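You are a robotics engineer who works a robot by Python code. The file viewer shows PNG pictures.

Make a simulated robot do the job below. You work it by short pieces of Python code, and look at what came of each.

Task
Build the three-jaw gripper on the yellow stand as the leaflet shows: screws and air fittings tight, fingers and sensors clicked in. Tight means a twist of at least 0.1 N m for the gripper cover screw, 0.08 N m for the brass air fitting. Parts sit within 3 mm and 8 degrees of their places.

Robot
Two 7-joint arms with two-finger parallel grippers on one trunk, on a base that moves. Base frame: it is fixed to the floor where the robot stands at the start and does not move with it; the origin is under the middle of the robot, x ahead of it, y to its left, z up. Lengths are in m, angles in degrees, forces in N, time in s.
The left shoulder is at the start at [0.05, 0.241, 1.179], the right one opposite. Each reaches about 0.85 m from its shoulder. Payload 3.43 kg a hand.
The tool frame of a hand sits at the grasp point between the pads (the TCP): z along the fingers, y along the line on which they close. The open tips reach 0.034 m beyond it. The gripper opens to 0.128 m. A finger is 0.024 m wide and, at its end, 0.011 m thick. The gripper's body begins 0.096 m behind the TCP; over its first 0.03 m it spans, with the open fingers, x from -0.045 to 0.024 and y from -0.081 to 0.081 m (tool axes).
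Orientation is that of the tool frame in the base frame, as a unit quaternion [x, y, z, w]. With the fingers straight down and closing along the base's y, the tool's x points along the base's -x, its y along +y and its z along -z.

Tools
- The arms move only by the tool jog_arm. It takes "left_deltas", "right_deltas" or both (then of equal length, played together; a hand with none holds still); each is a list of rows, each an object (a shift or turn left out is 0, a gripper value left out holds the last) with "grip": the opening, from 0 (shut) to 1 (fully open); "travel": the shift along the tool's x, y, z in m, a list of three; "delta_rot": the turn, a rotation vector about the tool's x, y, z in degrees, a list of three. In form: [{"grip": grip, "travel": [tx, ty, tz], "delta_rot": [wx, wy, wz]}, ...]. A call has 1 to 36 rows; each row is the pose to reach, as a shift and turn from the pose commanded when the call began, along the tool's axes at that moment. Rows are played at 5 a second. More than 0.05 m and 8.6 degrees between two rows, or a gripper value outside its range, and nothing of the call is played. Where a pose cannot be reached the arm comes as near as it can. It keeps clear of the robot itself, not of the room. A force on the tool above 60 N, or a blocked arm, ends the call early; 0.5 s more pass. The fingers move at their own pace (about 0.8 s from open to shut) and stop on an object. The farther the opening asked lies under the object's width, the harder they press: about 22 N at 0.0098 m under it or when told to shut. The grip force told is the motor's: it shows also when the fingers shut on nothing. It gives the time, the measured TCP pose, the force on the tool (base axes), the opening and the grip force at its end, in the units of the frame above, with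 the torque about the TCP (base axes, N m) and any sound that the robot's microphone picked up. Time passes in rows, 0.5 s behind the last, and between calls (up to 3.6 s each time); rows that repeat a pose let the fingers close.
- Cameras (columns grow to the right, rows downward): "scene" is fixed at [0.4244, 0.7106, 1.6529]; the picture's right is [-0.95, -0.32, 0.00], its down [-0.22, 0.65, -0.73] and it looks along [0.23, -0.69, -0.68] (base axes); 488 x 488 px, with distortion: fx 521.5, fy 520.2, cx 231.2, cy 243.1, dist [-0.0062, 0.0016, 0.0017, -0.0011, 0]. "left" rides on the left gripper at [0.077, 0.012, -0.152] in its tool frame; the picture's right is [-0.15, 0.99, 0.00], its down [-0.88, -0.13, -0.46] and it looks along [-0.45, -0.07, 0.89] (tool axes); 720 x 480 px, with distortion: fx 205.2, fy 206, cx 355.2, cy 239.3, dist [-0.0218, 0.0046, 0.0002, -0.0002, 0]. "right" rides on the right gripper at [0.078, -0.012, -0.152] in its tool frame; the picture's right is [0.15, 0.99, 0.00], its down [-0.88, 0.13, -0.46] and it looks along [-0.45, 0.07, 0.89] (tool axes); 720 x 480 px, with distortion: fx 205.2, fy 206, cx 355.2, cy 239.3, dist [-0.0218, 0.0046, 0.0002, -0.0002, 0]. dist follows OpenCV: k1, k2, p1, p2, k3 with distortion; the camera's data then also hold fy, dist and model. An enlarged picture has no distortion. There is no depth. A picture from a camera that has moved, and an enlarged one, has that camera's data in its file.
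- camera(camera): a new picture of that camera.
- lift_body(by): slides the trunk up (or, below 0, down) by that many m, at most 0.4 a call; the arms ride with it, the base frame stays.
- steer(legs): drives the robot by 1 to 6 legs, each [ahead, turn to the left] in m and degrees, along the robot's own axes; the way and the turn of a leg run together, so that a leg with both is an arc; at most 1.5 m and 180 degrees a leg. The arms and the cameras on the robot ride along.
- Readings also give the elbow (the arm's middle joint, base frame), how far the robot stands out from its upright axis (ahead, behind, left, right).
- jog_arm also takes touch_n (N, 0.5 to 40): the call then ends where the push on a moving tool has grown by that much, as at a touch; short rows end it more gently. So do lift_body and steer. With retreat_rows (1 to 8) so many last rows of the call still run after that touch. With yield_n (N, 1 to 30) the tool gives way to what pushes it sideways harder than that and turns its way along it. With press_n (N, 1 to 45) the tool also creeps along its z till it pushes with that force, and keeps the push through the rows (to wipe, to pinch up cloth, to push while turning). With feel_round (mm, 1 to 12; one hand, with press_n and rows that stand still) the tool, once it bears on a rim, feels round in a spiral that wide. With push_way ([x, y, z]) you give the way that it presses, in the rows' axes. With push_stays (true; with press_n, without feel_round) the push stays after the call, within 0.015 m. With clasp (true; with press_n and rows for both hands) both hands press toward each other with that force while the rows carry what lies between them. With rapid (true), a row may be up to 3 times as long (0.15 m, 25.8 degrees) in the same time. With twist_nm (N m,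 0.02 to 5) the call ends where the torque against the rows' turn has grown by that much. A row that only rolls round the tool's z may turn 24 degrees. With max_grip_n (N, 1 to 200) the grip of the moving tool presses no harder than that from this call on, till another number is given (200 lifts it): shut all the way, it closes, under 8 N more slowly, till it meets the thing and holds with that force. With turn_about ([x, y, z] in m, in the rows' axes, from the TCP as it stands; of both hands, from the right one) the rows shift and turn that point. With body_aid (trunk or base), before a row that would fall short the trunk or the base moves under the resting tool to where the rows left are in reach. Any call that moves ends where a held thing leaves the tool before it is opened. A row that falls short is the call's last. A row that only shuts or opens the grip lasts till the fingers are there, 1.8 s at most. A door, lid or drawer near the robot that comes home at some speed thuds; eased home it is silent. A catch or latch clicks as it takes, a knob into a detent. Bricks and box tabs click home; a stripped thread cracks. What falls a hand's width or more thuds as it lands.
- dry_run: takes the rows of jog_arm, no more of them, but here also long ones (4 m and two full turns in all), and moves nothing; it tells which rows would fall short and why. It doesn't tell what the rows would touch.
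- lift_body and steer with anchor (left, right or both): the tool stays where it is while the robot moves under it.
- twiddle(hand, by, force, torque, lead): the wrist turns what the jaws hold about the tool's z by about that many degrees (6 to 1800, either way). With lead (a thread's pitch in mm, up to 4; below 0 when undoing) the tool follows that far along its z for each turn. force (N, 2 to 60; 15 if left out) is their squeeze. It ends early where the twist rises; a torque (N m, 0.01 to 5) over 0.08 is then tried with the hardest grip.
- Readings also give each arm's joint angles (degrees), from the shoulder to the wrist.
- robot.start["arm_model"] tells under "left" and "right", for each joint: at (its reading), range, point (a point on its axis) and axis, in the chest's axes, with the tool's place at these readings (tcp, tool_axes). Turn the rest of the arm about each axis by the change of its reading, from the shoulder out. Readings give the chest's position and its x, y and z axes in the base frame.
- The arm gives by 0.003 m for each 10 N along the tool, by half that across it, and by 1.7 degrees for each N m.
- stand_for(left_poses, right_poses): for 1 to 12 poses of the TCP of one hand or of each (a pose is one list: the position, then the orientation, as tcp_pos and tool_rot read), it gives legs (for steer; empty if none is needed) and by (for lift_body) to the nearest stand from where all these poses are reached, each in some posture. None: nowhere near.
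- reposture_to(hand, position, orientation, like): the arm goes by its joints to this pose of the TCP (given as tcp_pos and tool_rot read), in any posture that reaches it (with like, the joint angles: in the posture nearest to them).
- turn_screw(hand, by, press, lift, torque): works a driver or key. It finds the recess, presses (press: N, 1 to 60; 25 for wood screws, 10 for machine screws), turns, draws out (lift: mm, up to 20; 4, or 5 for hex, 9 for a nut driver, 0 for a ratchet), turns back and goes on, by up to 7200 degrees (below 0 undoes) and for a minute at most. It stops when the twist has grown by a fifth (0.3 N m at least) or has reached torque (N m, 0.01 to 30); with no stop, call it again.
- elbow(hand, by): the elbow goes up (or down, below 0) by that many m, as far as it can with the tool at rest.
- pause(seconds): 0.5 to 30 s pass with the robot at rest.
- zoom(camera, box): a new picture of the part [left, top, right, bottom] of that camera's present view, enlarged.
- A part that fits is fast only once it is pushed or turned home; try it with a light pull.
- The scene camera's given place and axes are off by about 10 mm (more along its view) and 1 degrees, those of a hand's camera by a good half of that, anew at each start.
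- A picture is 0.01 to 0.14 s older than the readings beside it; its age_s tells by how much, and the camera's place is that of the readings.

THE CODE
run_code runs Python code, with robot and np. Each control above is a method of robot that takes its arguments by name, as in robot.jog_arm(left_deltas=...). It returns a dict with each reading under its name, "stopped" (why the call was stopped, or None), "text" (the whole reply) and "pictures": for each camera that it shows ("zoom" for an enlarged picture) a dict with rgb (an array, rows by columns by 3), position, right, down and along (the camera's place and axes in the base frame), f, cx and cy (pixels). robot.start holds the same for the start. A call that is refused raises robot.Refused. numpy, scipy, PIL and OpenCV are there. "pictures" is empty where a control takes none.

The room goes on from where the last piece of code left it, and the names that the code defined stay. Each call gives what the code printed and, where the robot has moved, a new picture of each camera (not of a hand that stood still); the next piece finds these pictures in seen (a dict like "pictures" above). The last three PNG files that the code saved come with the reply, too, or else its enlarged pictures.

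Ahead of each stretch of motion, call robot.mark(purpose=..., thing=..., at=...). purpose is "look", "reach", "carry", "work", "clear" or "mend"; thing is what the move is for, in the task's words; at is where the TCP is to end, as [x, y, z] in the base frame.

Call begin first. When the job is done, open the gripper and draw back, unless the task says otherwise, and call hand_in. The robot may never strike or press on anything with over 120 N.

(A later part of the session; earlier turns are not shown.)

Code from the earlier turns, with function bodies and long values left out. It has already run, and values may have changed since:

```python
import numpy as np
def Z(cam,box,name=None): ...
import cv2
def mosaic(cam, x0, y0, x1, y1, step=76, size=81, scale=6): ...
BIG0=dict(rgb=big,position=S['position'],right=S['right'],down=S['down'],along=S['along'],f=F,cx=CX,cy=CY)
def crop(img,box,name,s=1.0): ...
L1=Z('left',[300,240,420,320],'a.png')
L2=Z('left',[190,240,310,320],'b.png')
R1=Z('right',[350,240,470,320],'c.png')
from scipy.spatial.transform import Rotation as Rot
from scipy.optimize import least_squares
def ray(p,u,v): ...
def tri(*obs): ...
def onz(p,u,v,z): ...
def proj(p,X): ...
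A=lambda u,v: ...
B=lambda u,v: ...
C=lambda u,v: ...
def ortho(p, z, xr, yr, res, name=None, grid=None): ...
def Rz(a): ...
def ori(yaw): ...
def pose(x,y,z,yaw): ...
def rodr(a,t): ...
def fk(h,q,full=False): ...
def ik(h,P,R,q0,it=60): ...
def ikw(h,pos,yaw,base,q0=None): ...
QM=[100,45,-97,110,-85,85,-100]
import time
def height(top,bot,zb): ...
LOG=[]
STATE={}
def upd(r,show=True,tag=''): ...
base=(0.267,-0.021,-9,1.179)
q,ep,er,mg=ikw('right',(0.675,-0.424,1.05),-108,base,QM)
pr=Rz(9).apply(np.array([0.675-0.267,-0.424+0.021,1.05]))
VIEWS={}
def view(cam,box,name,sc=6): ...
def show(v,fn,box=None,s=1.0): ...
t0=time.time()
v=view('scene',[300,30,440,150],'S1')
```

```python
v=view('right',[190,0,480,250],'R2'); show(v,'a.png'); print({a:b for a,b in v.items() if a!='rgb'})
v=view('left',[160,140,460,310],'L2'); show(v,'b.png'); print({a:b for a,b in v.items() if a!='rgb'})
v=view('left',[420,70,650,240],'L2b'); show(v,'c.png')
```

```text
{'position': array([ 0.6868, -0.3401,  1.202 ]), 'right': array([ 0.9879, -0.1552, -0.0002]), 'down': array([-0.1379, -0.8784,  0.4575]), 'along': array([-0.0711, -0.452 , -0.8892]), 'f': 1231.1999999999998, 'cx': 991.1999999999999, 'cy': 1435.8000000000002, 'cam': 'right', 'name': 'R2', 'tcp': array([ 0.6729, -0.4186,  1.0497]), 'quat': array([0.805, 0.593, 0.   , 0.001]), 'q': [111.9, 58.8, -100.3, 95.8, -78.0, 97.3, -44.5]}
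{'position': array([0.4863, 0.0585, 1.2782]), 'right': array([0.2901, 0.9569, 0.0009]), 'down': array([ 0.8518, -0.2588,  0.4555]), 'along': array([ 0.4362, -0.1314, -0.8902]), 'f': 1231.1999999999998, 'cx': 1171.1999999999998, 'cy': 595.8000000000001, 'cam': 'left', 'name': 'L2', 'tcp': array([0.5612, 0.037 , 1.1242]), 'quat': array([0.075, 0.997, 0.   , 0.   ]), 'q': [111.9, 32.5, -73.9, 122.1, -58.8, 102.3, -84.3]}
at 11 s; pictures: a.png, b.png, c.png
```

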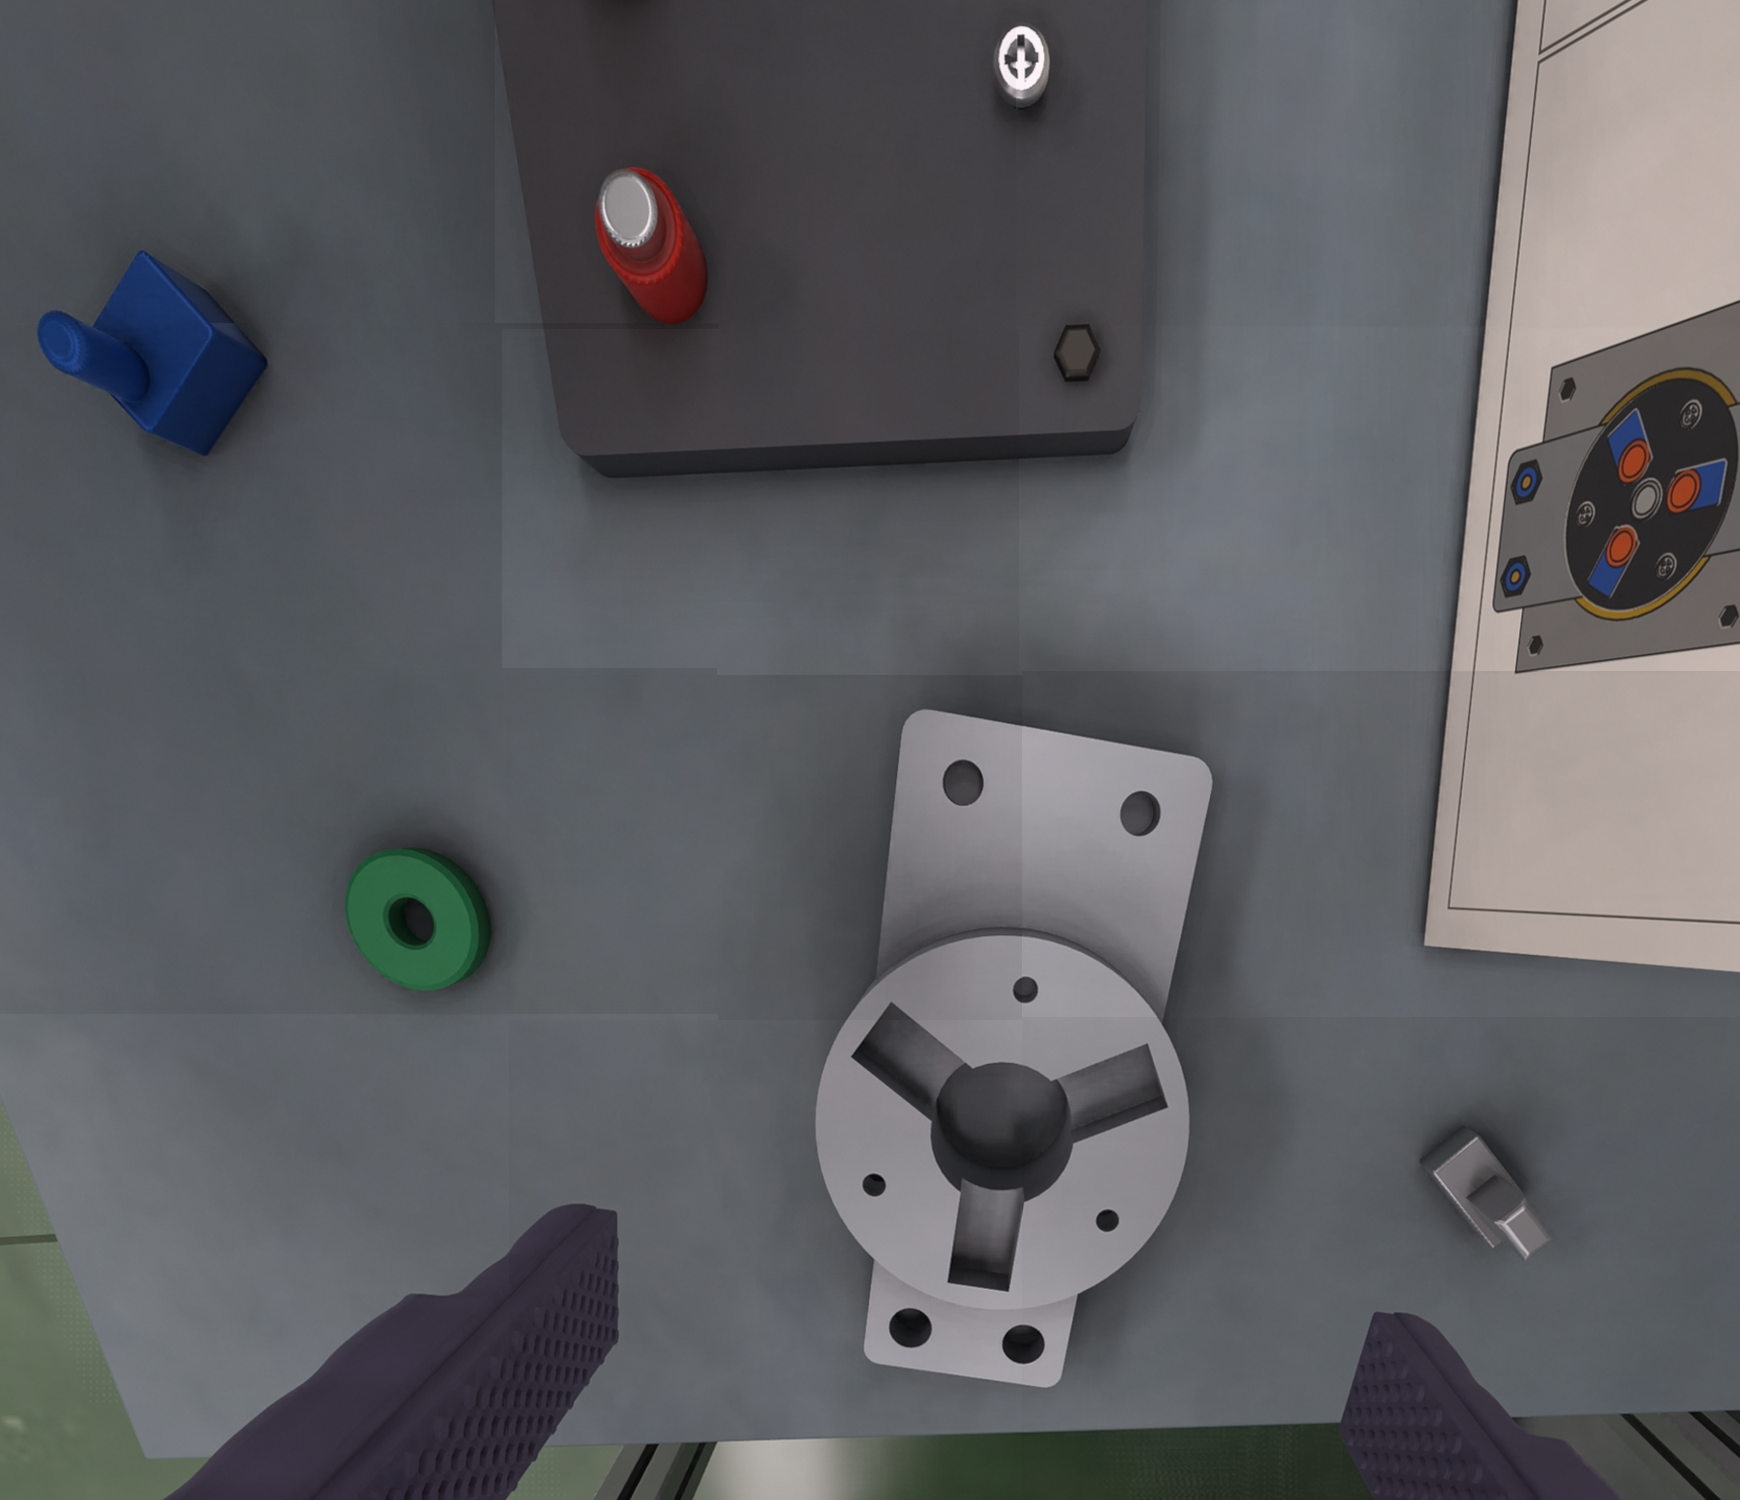

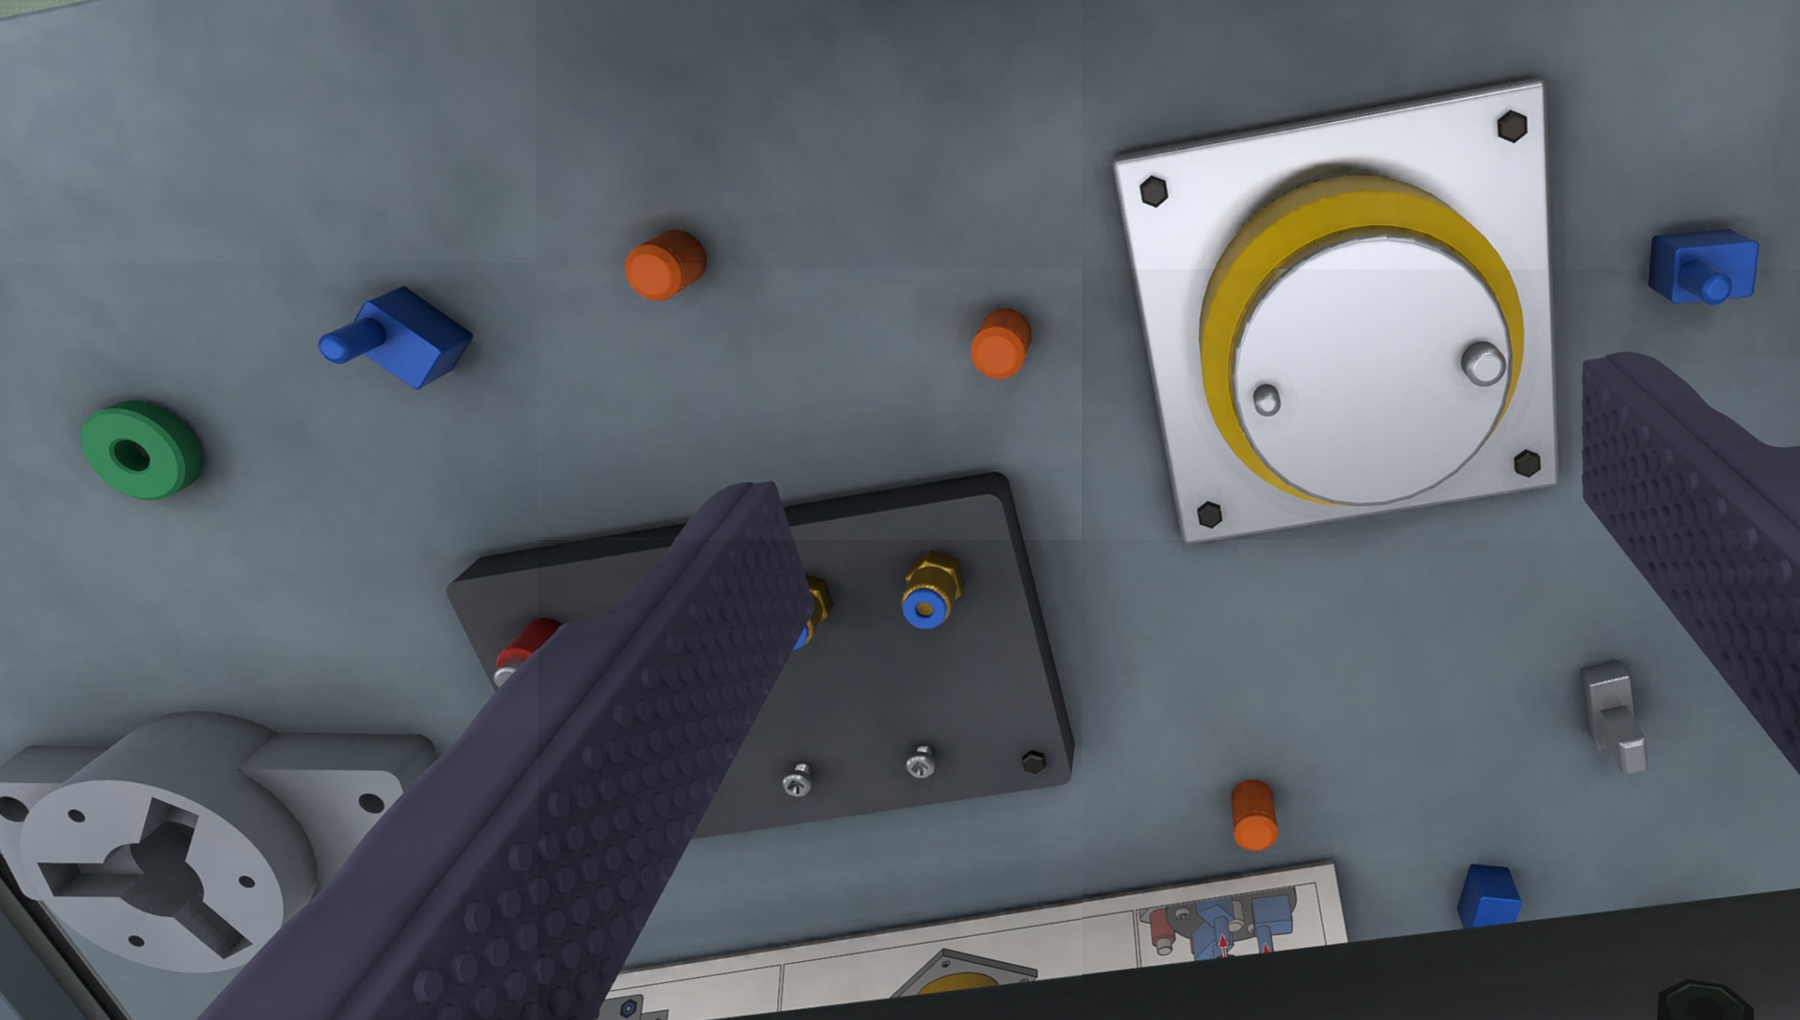

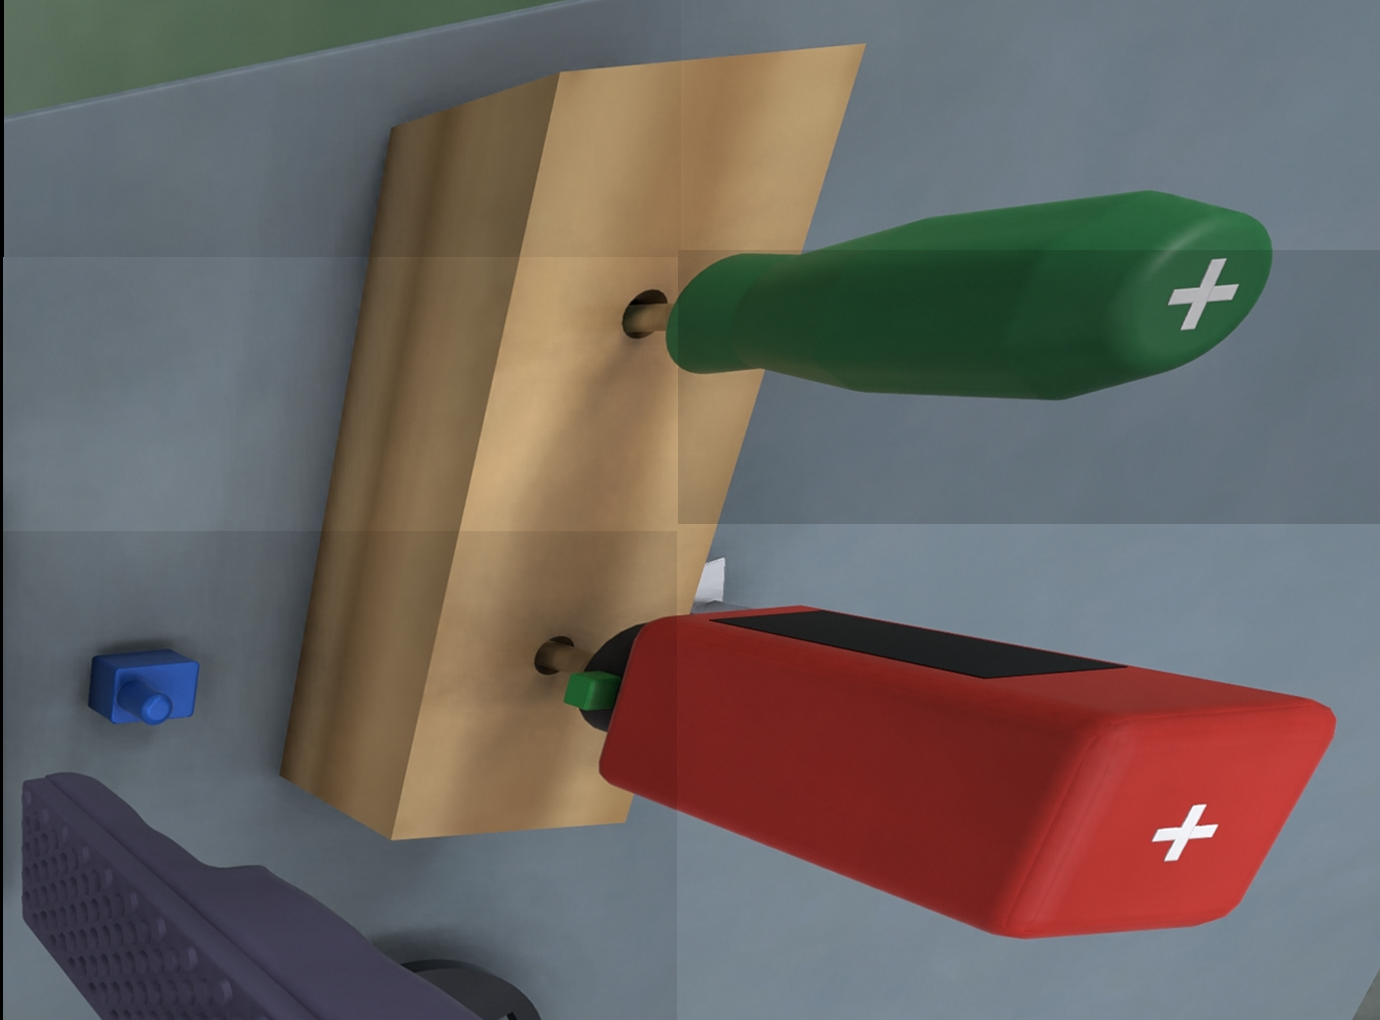

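```python
def nomR(h):
    s=1 if h=='left' else -1
    al=np.array([-0.4505,-s*0.0672,0.8902]); al/=np.linalg.norm(al)
    rt=np.array([-s*0.0672,0.4505,0]); rt/=np.linalg.norm(rt)
    return np.array([rt,np.cross(al,rt),al]).T   # cam axes in tool
NOMR={h:nomR(h) for h in('left','right')}
NOMT={'left':np.array([0.0775,0.0117,-0.1522]),'right':np.array([0.0775,-0.0117,-0.1522])}
def camR(v):
    U,_,Vt=np.linalg.svd(np.array([v['right'],v['down'],v['along']]).T); return U@Vt
def toolpose(v):
    h=v['cam']; Rt=camR(v)@NOMR[h].T
    p1=v['position']-Rt@NOMT[h]
    return Rt,p1
for nm,p,h in (('L0a',L1,'left'),('L0b',L2,'left'),('R0',R1,'right')):
    VIEWS[nm]=dict(p,cam=h,name=nm,tcp=np.array(robot.start[h+'_tcp_pos']),quat=np.array(robot.start[h+'_tool_rot']))
BIG0.update(cam='scene',name='S0'); VIEWS['S0']=BIG0
for n,v in VIEWS.items():
    if v['cam']!='scene':
        Rt,p1=toolpose(v); print(n,(p1-v['tcp'])*1000,np.degrees((Rot.from_matrix(Rt)*Rot.from_quat(v['quat']).inv()).as_rotvec()))
OBS=[]  # (view,point,u,v,sigma)
def ob(pt,sig=1.5,**kw):
    for k,uv in kw.items():
        if k in 'ABC': _,u,v={'A':A,'B':B,'C':C}[k](*uv); OBS.append(('S0',pt,u,v,sig*0.8))
        else: OBS.append((k,pt,uv[0],uv[1],sig))
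ob('hA',A=(777,294),R1=(721,1311),R2=(1025,989),L2=(247,882))
ob('hB',A=(790,174),R1=(706,1503),R2=(1107,1220),L2=(136,941))
ob('hC',A=(972,245),R1=(519,1447),R2=(874,1185),L2=(76,816))
ob('aP',A=(625,401),R1=(832,1169),R2=(1140,813))
ob('aM',A=(755,456),R1=(694,1122),R2=(963,782),L2=(371,803))
ob('ring',A=(1293,585),R1=(129,1146),R2=(410,921),L2=(130,455),R0=(181,283))
ob('tbR',A=(541,591),R1=(931,806),R2=(1077,351))
ob('tbL',A=(225,1008),L2=(1033,763))
ob('sen2',A=(820,628),R1=(688,669),R2=(628,206))
ob('sen1',A=(744,740),R1=(789,372))
ob('scr3',2.5,A=(513,667),R1=(1005,590),R2=(1021,58))
ob('scr2',2.5,A=(430,778),R1=(1129,299),L2=(796,785))
ob('scr1',2.5,A=(342,895),L2=(920,767))
ob('fit2',A=(664,871),R1=(891,27)); ob('fit1',A=(579,996),L2=(925,609))
ob('finR',A=(1278,764),R1=(119,671),R2=(62,340),L2=(333,347))
ob('tip2',A=(1149,1060),R1=(190,76),L2=(651,271),L0b=(541,287))
ob('tip1',B=(1111,231),L2=(997,353),L0a=(137,365))
ob('tip3',B=(181,103),L2=(1255,833))
ob('bFR',B=(1173,511),L0a=(272,270),L2=(1154,191)); ob('bFL',B=(961,903),L0a=(541,264),L2=(1512,126))
ob('pinB',B=(759,540),L2=(1486,365)); ob('pinS',B=(892,324),L2=(1267,402))
ob('finL1',B=(602,914),L2=(1714,288))
ob('red',B=(305,714),L2b=(1185,832)); ob('green',B=(780,1042),L2b=(1204,294))
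ob('w1',C=(667,935),L2b=(626,822)); ob('w2',C=(1500,1080),L2b=(561,72)); ob('w3',C=(1356,1327),L2b=(866,44))
SAMEZ=[['hA','hB','hC'],['aP','aM'],['tbR','tbL'],['sen1','sen2'],['scr1','scr2','scr3'],['fit1','fit2'],['finR','finL1'],['tip1','tip2','tip3'],['bFR','bFL'],['w1','w2','w3']]
POSE={'L0a':'L0','L0b':'L0','L2b':'L2'}   # views that share a pose
TOBS=[]  # (view,point in tool frame,u,v,sigma)
EXTRA=[]
CAL={}
def rv(x): return Rot.from_rotvec(x).as_matrix()
def BA(verbose=True):
    pts=sorted({o[1] for o in OBS}); vs=sorted({o[0] for o in OBS}|{o[0] for o in TOBS})
    pk=sorted({POSE.get(n,n) for n in vs if VIEWS[n]['cam']!='scene'})
    tp=sorted({o[1] for o in TOBS})
    ip={p:18+6*len(pk)+3*i for i,p in enumerate(pts)}; ik_={k:18+6*i for i,k in enumerate(pk)}
    n0=18+6*len(pk)+3*len(pts); it={p:n0+3*i for i,p in enumerate(tp)}
    x0=np.zeros(n0+3*len(tp))
    for p in pts:
        oo=[(VIEWS[o[0]],o[2],o[3]) for o in OBS if o[1]==p]
        x0[ip[p]:ip[p]+3]=CAL.get('P',{}).get(p,tri(*oo)[0] if len(oo)>1 else onz(*oo[0],0.9))
    for p in tp: x0[it[p]:it[p]+3]=TP0[p]
    nom={}
    for n in vs:
        v=VIEWS[n]
        if v['cam']!='scene':
            Rt,p1=toolpose(v); nom[n]=(Rt,(p1+v['tcp'])/2)
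    RS=camR(BIG0)
    mi={'left':6,'right':12}
    def cams(x):
        out={}
        for n in vs:
            v=VIEWS[n]
            if v['cam']=='scene': out[n]=(rv(x[3:6])@RS,BIG0['position']+x[0:3],None,None)
            else:
                h=v['cam'];i=ik_[POSE.get(n,n)];m=mi[h]
                Rt=rv(x[i+3:i+6])@nom[n][0]; pt=nom[n][1]+x[i:i+3]
                out[n]=(Rt@rv(x[m+3:m+6])@NOMR[h],pt+Rt@(NOMT[h]+x[m:m+3]),Rt,pt)
        return out
    def res(x):
        c=cams(x); r=[]
        for n,p,u,v_,s in OBS:
            v=VIEWS[n]; q=(x[ip[p]:ip[p]+3]-c[n][1])@c[n][0]
            r+=[(v['cx']+v['f']*q[0]/q[2]-u)/s,(v['cy']+v['f']*q[1]/q[2]-v_)/s]
        for n,p,u,v_,s in TOBS:
            v=VIEWS[n]; q=(c[n][3]+c[n][2]@x[it[p]:it[p]+3]-c[n][1])@c[n][0]
            r+=[(v['cx']+v['f']*q[0]/q[2]-u)/s,(v['cy']+v['f']*q[1]/q[2]-v_)/s]
        r+=list(x[0:3]/0.01)+list(x[3:6]/0.015)
        for m in (6,12): r+=list(x[m:m+3]/0.004)+list(x[m+3:m+6]/0.008)
        for k in pk: r+=list(x[ik_[k]:ik_[k]+3]/SIGP)+list(x[ik_[k]+3:ik_[k]+6]/SIGR)
        for g in SAMEZ:
            z=np.array([x[ip[p]+2] for p in g if p in ip])
            if len(z)>1: r+=list((z-z.mean())/0.0001)
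        P={p:x[i:i+3] for p,i in ip.items()}; T={p:x[i:i+3] for p,i in it.items()}
        for f in EXTRA: r+=list(f(P,T))
        return np.array(r)
    s=least_squares(res,x0,x_scale=0.001,loss='soft_l1',f_scale=2.0,max_nfev=30)
    x=s.x; cov=np.linalg.inv(s.jac.T@s.jac); sd=np.sqrt(np.diag(cov))
    CAL['P']={p:x[i:i+3].copy() for p,i in ip.items()}; CAL['T']={p:x[i:i+3].copy() for p,i in it.items()}
    CAL['scene']=(rv(x[3:6])@RS,BIG0['position']+x[0:3])
    for h,m in mi.items(): CAL[h]=(rv(x[m+3:m+6])@NOMR[h],NOMT[h]+x[m:m+3])
    CAL['cams']=cams(x)
    r=res(x); n=len(OBS)+len(TOBS); e=np.hypot(r[0:2*n:2],r[1:2*n:2])
    print('rms',np.sqrt((e**2).mean()),'worst',[((OBS+TOBS)[i][:2],round(e[i],1)) for i in np.argsort(-e)[:5]])
    for nm,i in (('scene',0),('left',6),('right',12)): print(nm,(x[i:i+3]*1000).round(2),np.degrees(x[i+3:i+6]).round(2),'sd',(sd[i:i+3]*1000).round(2),np.degrees(sd[i+3:i+6]).round(2))
    if verbose:
        for k in pk: print(k,(x[ik_[k]:ik_[k]+3]*1000).round(2),np.degrees(x[ik_[k]+3:ik_[k]+6]).round(2))
        for p in pts: print(p,CAL['P'][p],(sd[ip[p]:ip[p]+3]*1000).round(1))
        for p in tp: print(p,CAL['T'][p],(sd[it[p]:it[p]+3]*1000).round(1))
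SIGP=0.0008; SIGR=0.0012; TP0={}
BA()
def cv_(n):
    v=dict(VIEWS[n]) if isinstance(n,str) else dict(n)
    if v['cam']=='scene': R,p=CAL['scene']
    elif v['name'] in CAL['cams']: R,p,v['Rt'],v['pt']=CAL['cams'][v['name']]
    else:
        Rt,p1=toolpose(v); pt=(p1+v['tcp'])/2; R=Rt@CAL[v['cam']][0]; p=pt+Rt@CAL[v['cam']][1]; v['Rt']=Rt; v['pt']=pt
    v.update(position=p,right=R[:,0],down=R[:,1],along=R[:,2]); return v
def tv(n):
    v=dict(VIEWS[n]) if isinstance(n,str) else dict(n); R,p=CAL[v['cam']]
    v.update(position=p,right=R[:,0],down=R[:,1],along=R[:,2]); return v
for uv in [(616,1212),(618,1340),(1377,1313),(1341,1422)]: print(onz(tv('R2'),*uv,0.034))
for uv in [(773,483),(811,603),(1583,362),(1583,497)]: print(onz(tv('L2'),*uv,0.034))
```

```text
R1 [ 1.1496 -0.1746  1.1501] [-0.0491 -0.1699  0.0644]
R2 [1.7958 0.7104 0.2795] [-0.0356  0.0971 -0.1653]
L2 [ 0.1111 -1.2416  1.8023] [ 0.0505 -0.0172  0.2194]
L2b [ 0.1111 -1.2416  1.8023] [ 0.0505 -0.0172  0.2194]
L0a [-1.0241 -0.2783  1.0507] [-0.0652  0.0464 -0.0036]
L0b [-1.0241 -0.2783  1.0507] [-0.0652  0.0464 -0.0036]
R0 [0.9282 2.0411 0.6022] [ 0.0241  0.002  -0.1649]
rms 0.5514119955219372 worst [(('L2b', 'w1'), np.float64(1.7)), (('R1', 'finR'), np.float64(1.6)), (('S0', 'ring'), np.float64(1.0)), (('L2', 'tip2'), np.float64(1.0)), (('R2', 'finR'), np.float64(1.0))]
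scene [ 1.26 -4.39 -6.42] [0.32 0.31 0.17] sd [3.93 4.51 4.51] [0.13 0.12 0.17]
left [ 1.85 -2.77  4.61] [-0.32 -0.05 -0.  ] sd [2.15 2.48 3.59] [0.14 0.14 0.17]
right [ 0.14 -1.29 -6.3 ] [0.23 0.01 0.26] sd [2.05 1.64 3.68] [0.17 0.19 0.18]
L0 [-0.16 -0.08  0.02] [-0.01  0.    0.01]
L2 [ 0.08 -0.04 -0.19] [ 0.02 -0.01 -0.01]
R0 [0.16 0.02 0.13] [ 0.   -0.01 -0.  ]
R1 [-0.41  0.42  0.1 ] [ 0.02  0.02 -0.05]
R2 [ 0.32 -0.29 -0.03] [-0.01 -0.01  0.05]
aM [ 0.6776 -0.3343  0.8686] [1.4 1.5 4. ]
aP [ 0.7195 -0.3478  0.8686] [1.5 1.5 4. ]
bFL [0.5602 0.1502 0.8558] [2.3 2.5 4. ]
bFR [0.5458 0.0351 0.8558] [2.  2.2 4. ]
finL1 [0.6209 0.1963 0.8855] [2.4 2.7 3.9]
finR [ 0.511  -0.2279  0.8855] [1.4 1.5 3.9]
fit1 [ 0.6507 -0.081   0.8924] [1.8 2.  3.9]
fit2 [ 0.644  -0.1307  0.8923] [1.7 1.8 3.9]
green [0.5478 0.3131 1.0396] [2.7 3.1 3.7]
hA [ 0.6855 -0.3811  0.8907] [1.4 1.5 4. ]
hB [ 0.6985 -0.4422  0.8907] [1.4 1.4 4. ]
hC [ 0.6391 -0.423   0.8907] [1.3 1.4 4. ]
pinB [0.6145 0.1183 0.9132] [2.2 2.5 3.9]
pinS [0.6065 0.0526 0.9129] [2.1 2.3 3.9]
red [0.6297 0.2993 1.0696] [2.7 3.1 3.7]
ring [ 0.5259 -0.343   0.8541] [1.2 1.2 4. ]
scr1 [ 0.7222 -0.1149  0.8757] [2.  2.1 4. ]
scr2 [ 0.716  -0.1647  0.8757] [1.8 1.8 4. ]
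scr3 [ 0.7098 -0.2146  0.8757] [1.7 1.7 4. ]
sen1 [ 0.6383 -0.1805  0.8964] [1.6 1.7 3.9]
sen2 [ 0.6321 -0.2304  0.8964] [1.5 1.6 3.9]
tbL [ 0.7387 -0.0752  0.8673] [2.  2.1 4. ]
tbR [ 0.7154 -0.2578  0.8673] [1.6 1.6 4. ]
tip1 [ 0.5782 -0.0296  0.8699] [1.8 2.  3.9]
tip2 [ 0.5206 -0.1269  0.8699] [1.6 1.7 3.9]
tip3 [0.7966 0.0005 0.8699] [2.3 2.4 3.9]
w1 [0.6874 0.321  0.913 ] [2.8 3.2 3.8]
w2 [0.4869 0.2935 0.913 ] [2.6 3.  3.8]
w3 [0.5018 0.3617 0.913 ] [2.8 3.3 3.8]
[ 0.0115 -0.0652  0.034 ]
[-0.0109 -0.0647  0.034 ]
[0.0123 0.0607 0.034 ]
[-0.0083  0.0603  0.034 ]
[ 0.0165 -0.063   0.034 ]
[-0.0051 -0.063   0.034 ]
[0.0172 0.0637 0.034 ]
[-0.0051  0.0638  0.034 ]
at 11 s; pictures: none, as the robot has not moved
```

```python
v=view('right',[200,190,520,330],'R2g'); show(v,'a.png')
v=view('left',[180,190,540,350],'L2g'); show(v,'b.png',s=1)
```

```text
at 11 s; pictures: a.png
```

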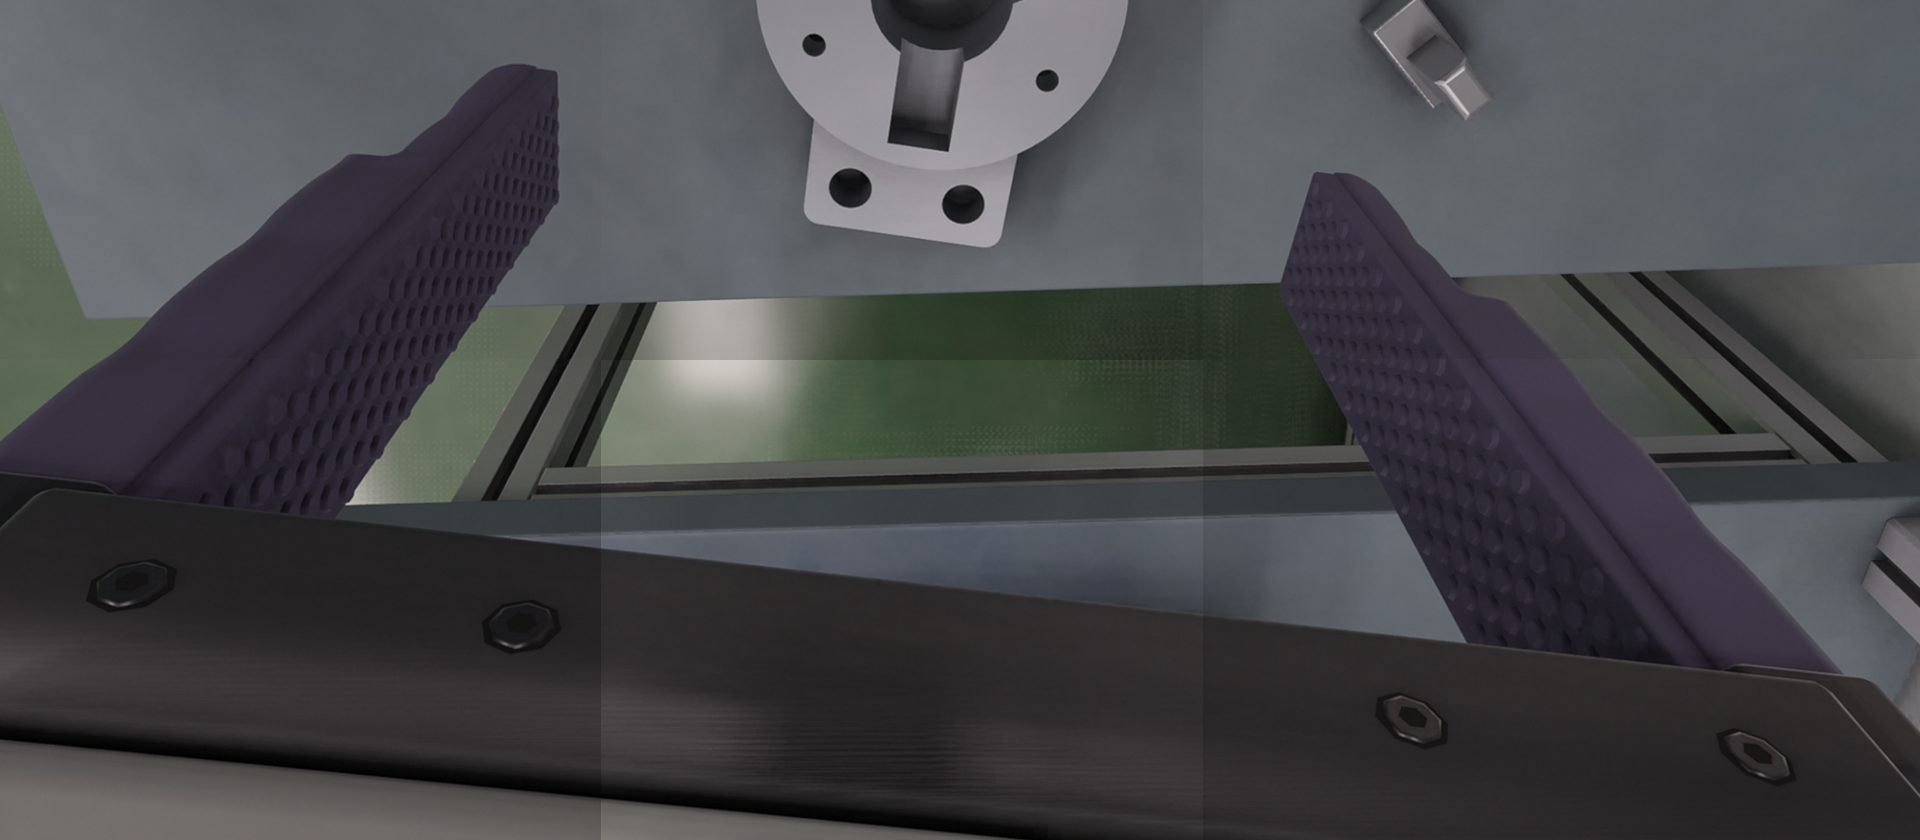

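```python
show(VIEWS['L2g'],'b.png',[0,0,1100,960]); show(VIEWS['L2g'],'c.png',[1060,0,2160,960])
g=(np.clip(VIEWS['S1']['rgb']/255.,0,1)**0.6*255).astype(np.uint8); show(g,'a.png',[150,270,720,720],3)
```

```text
at 11 s; pictures: b.png, c.png, a.png
```

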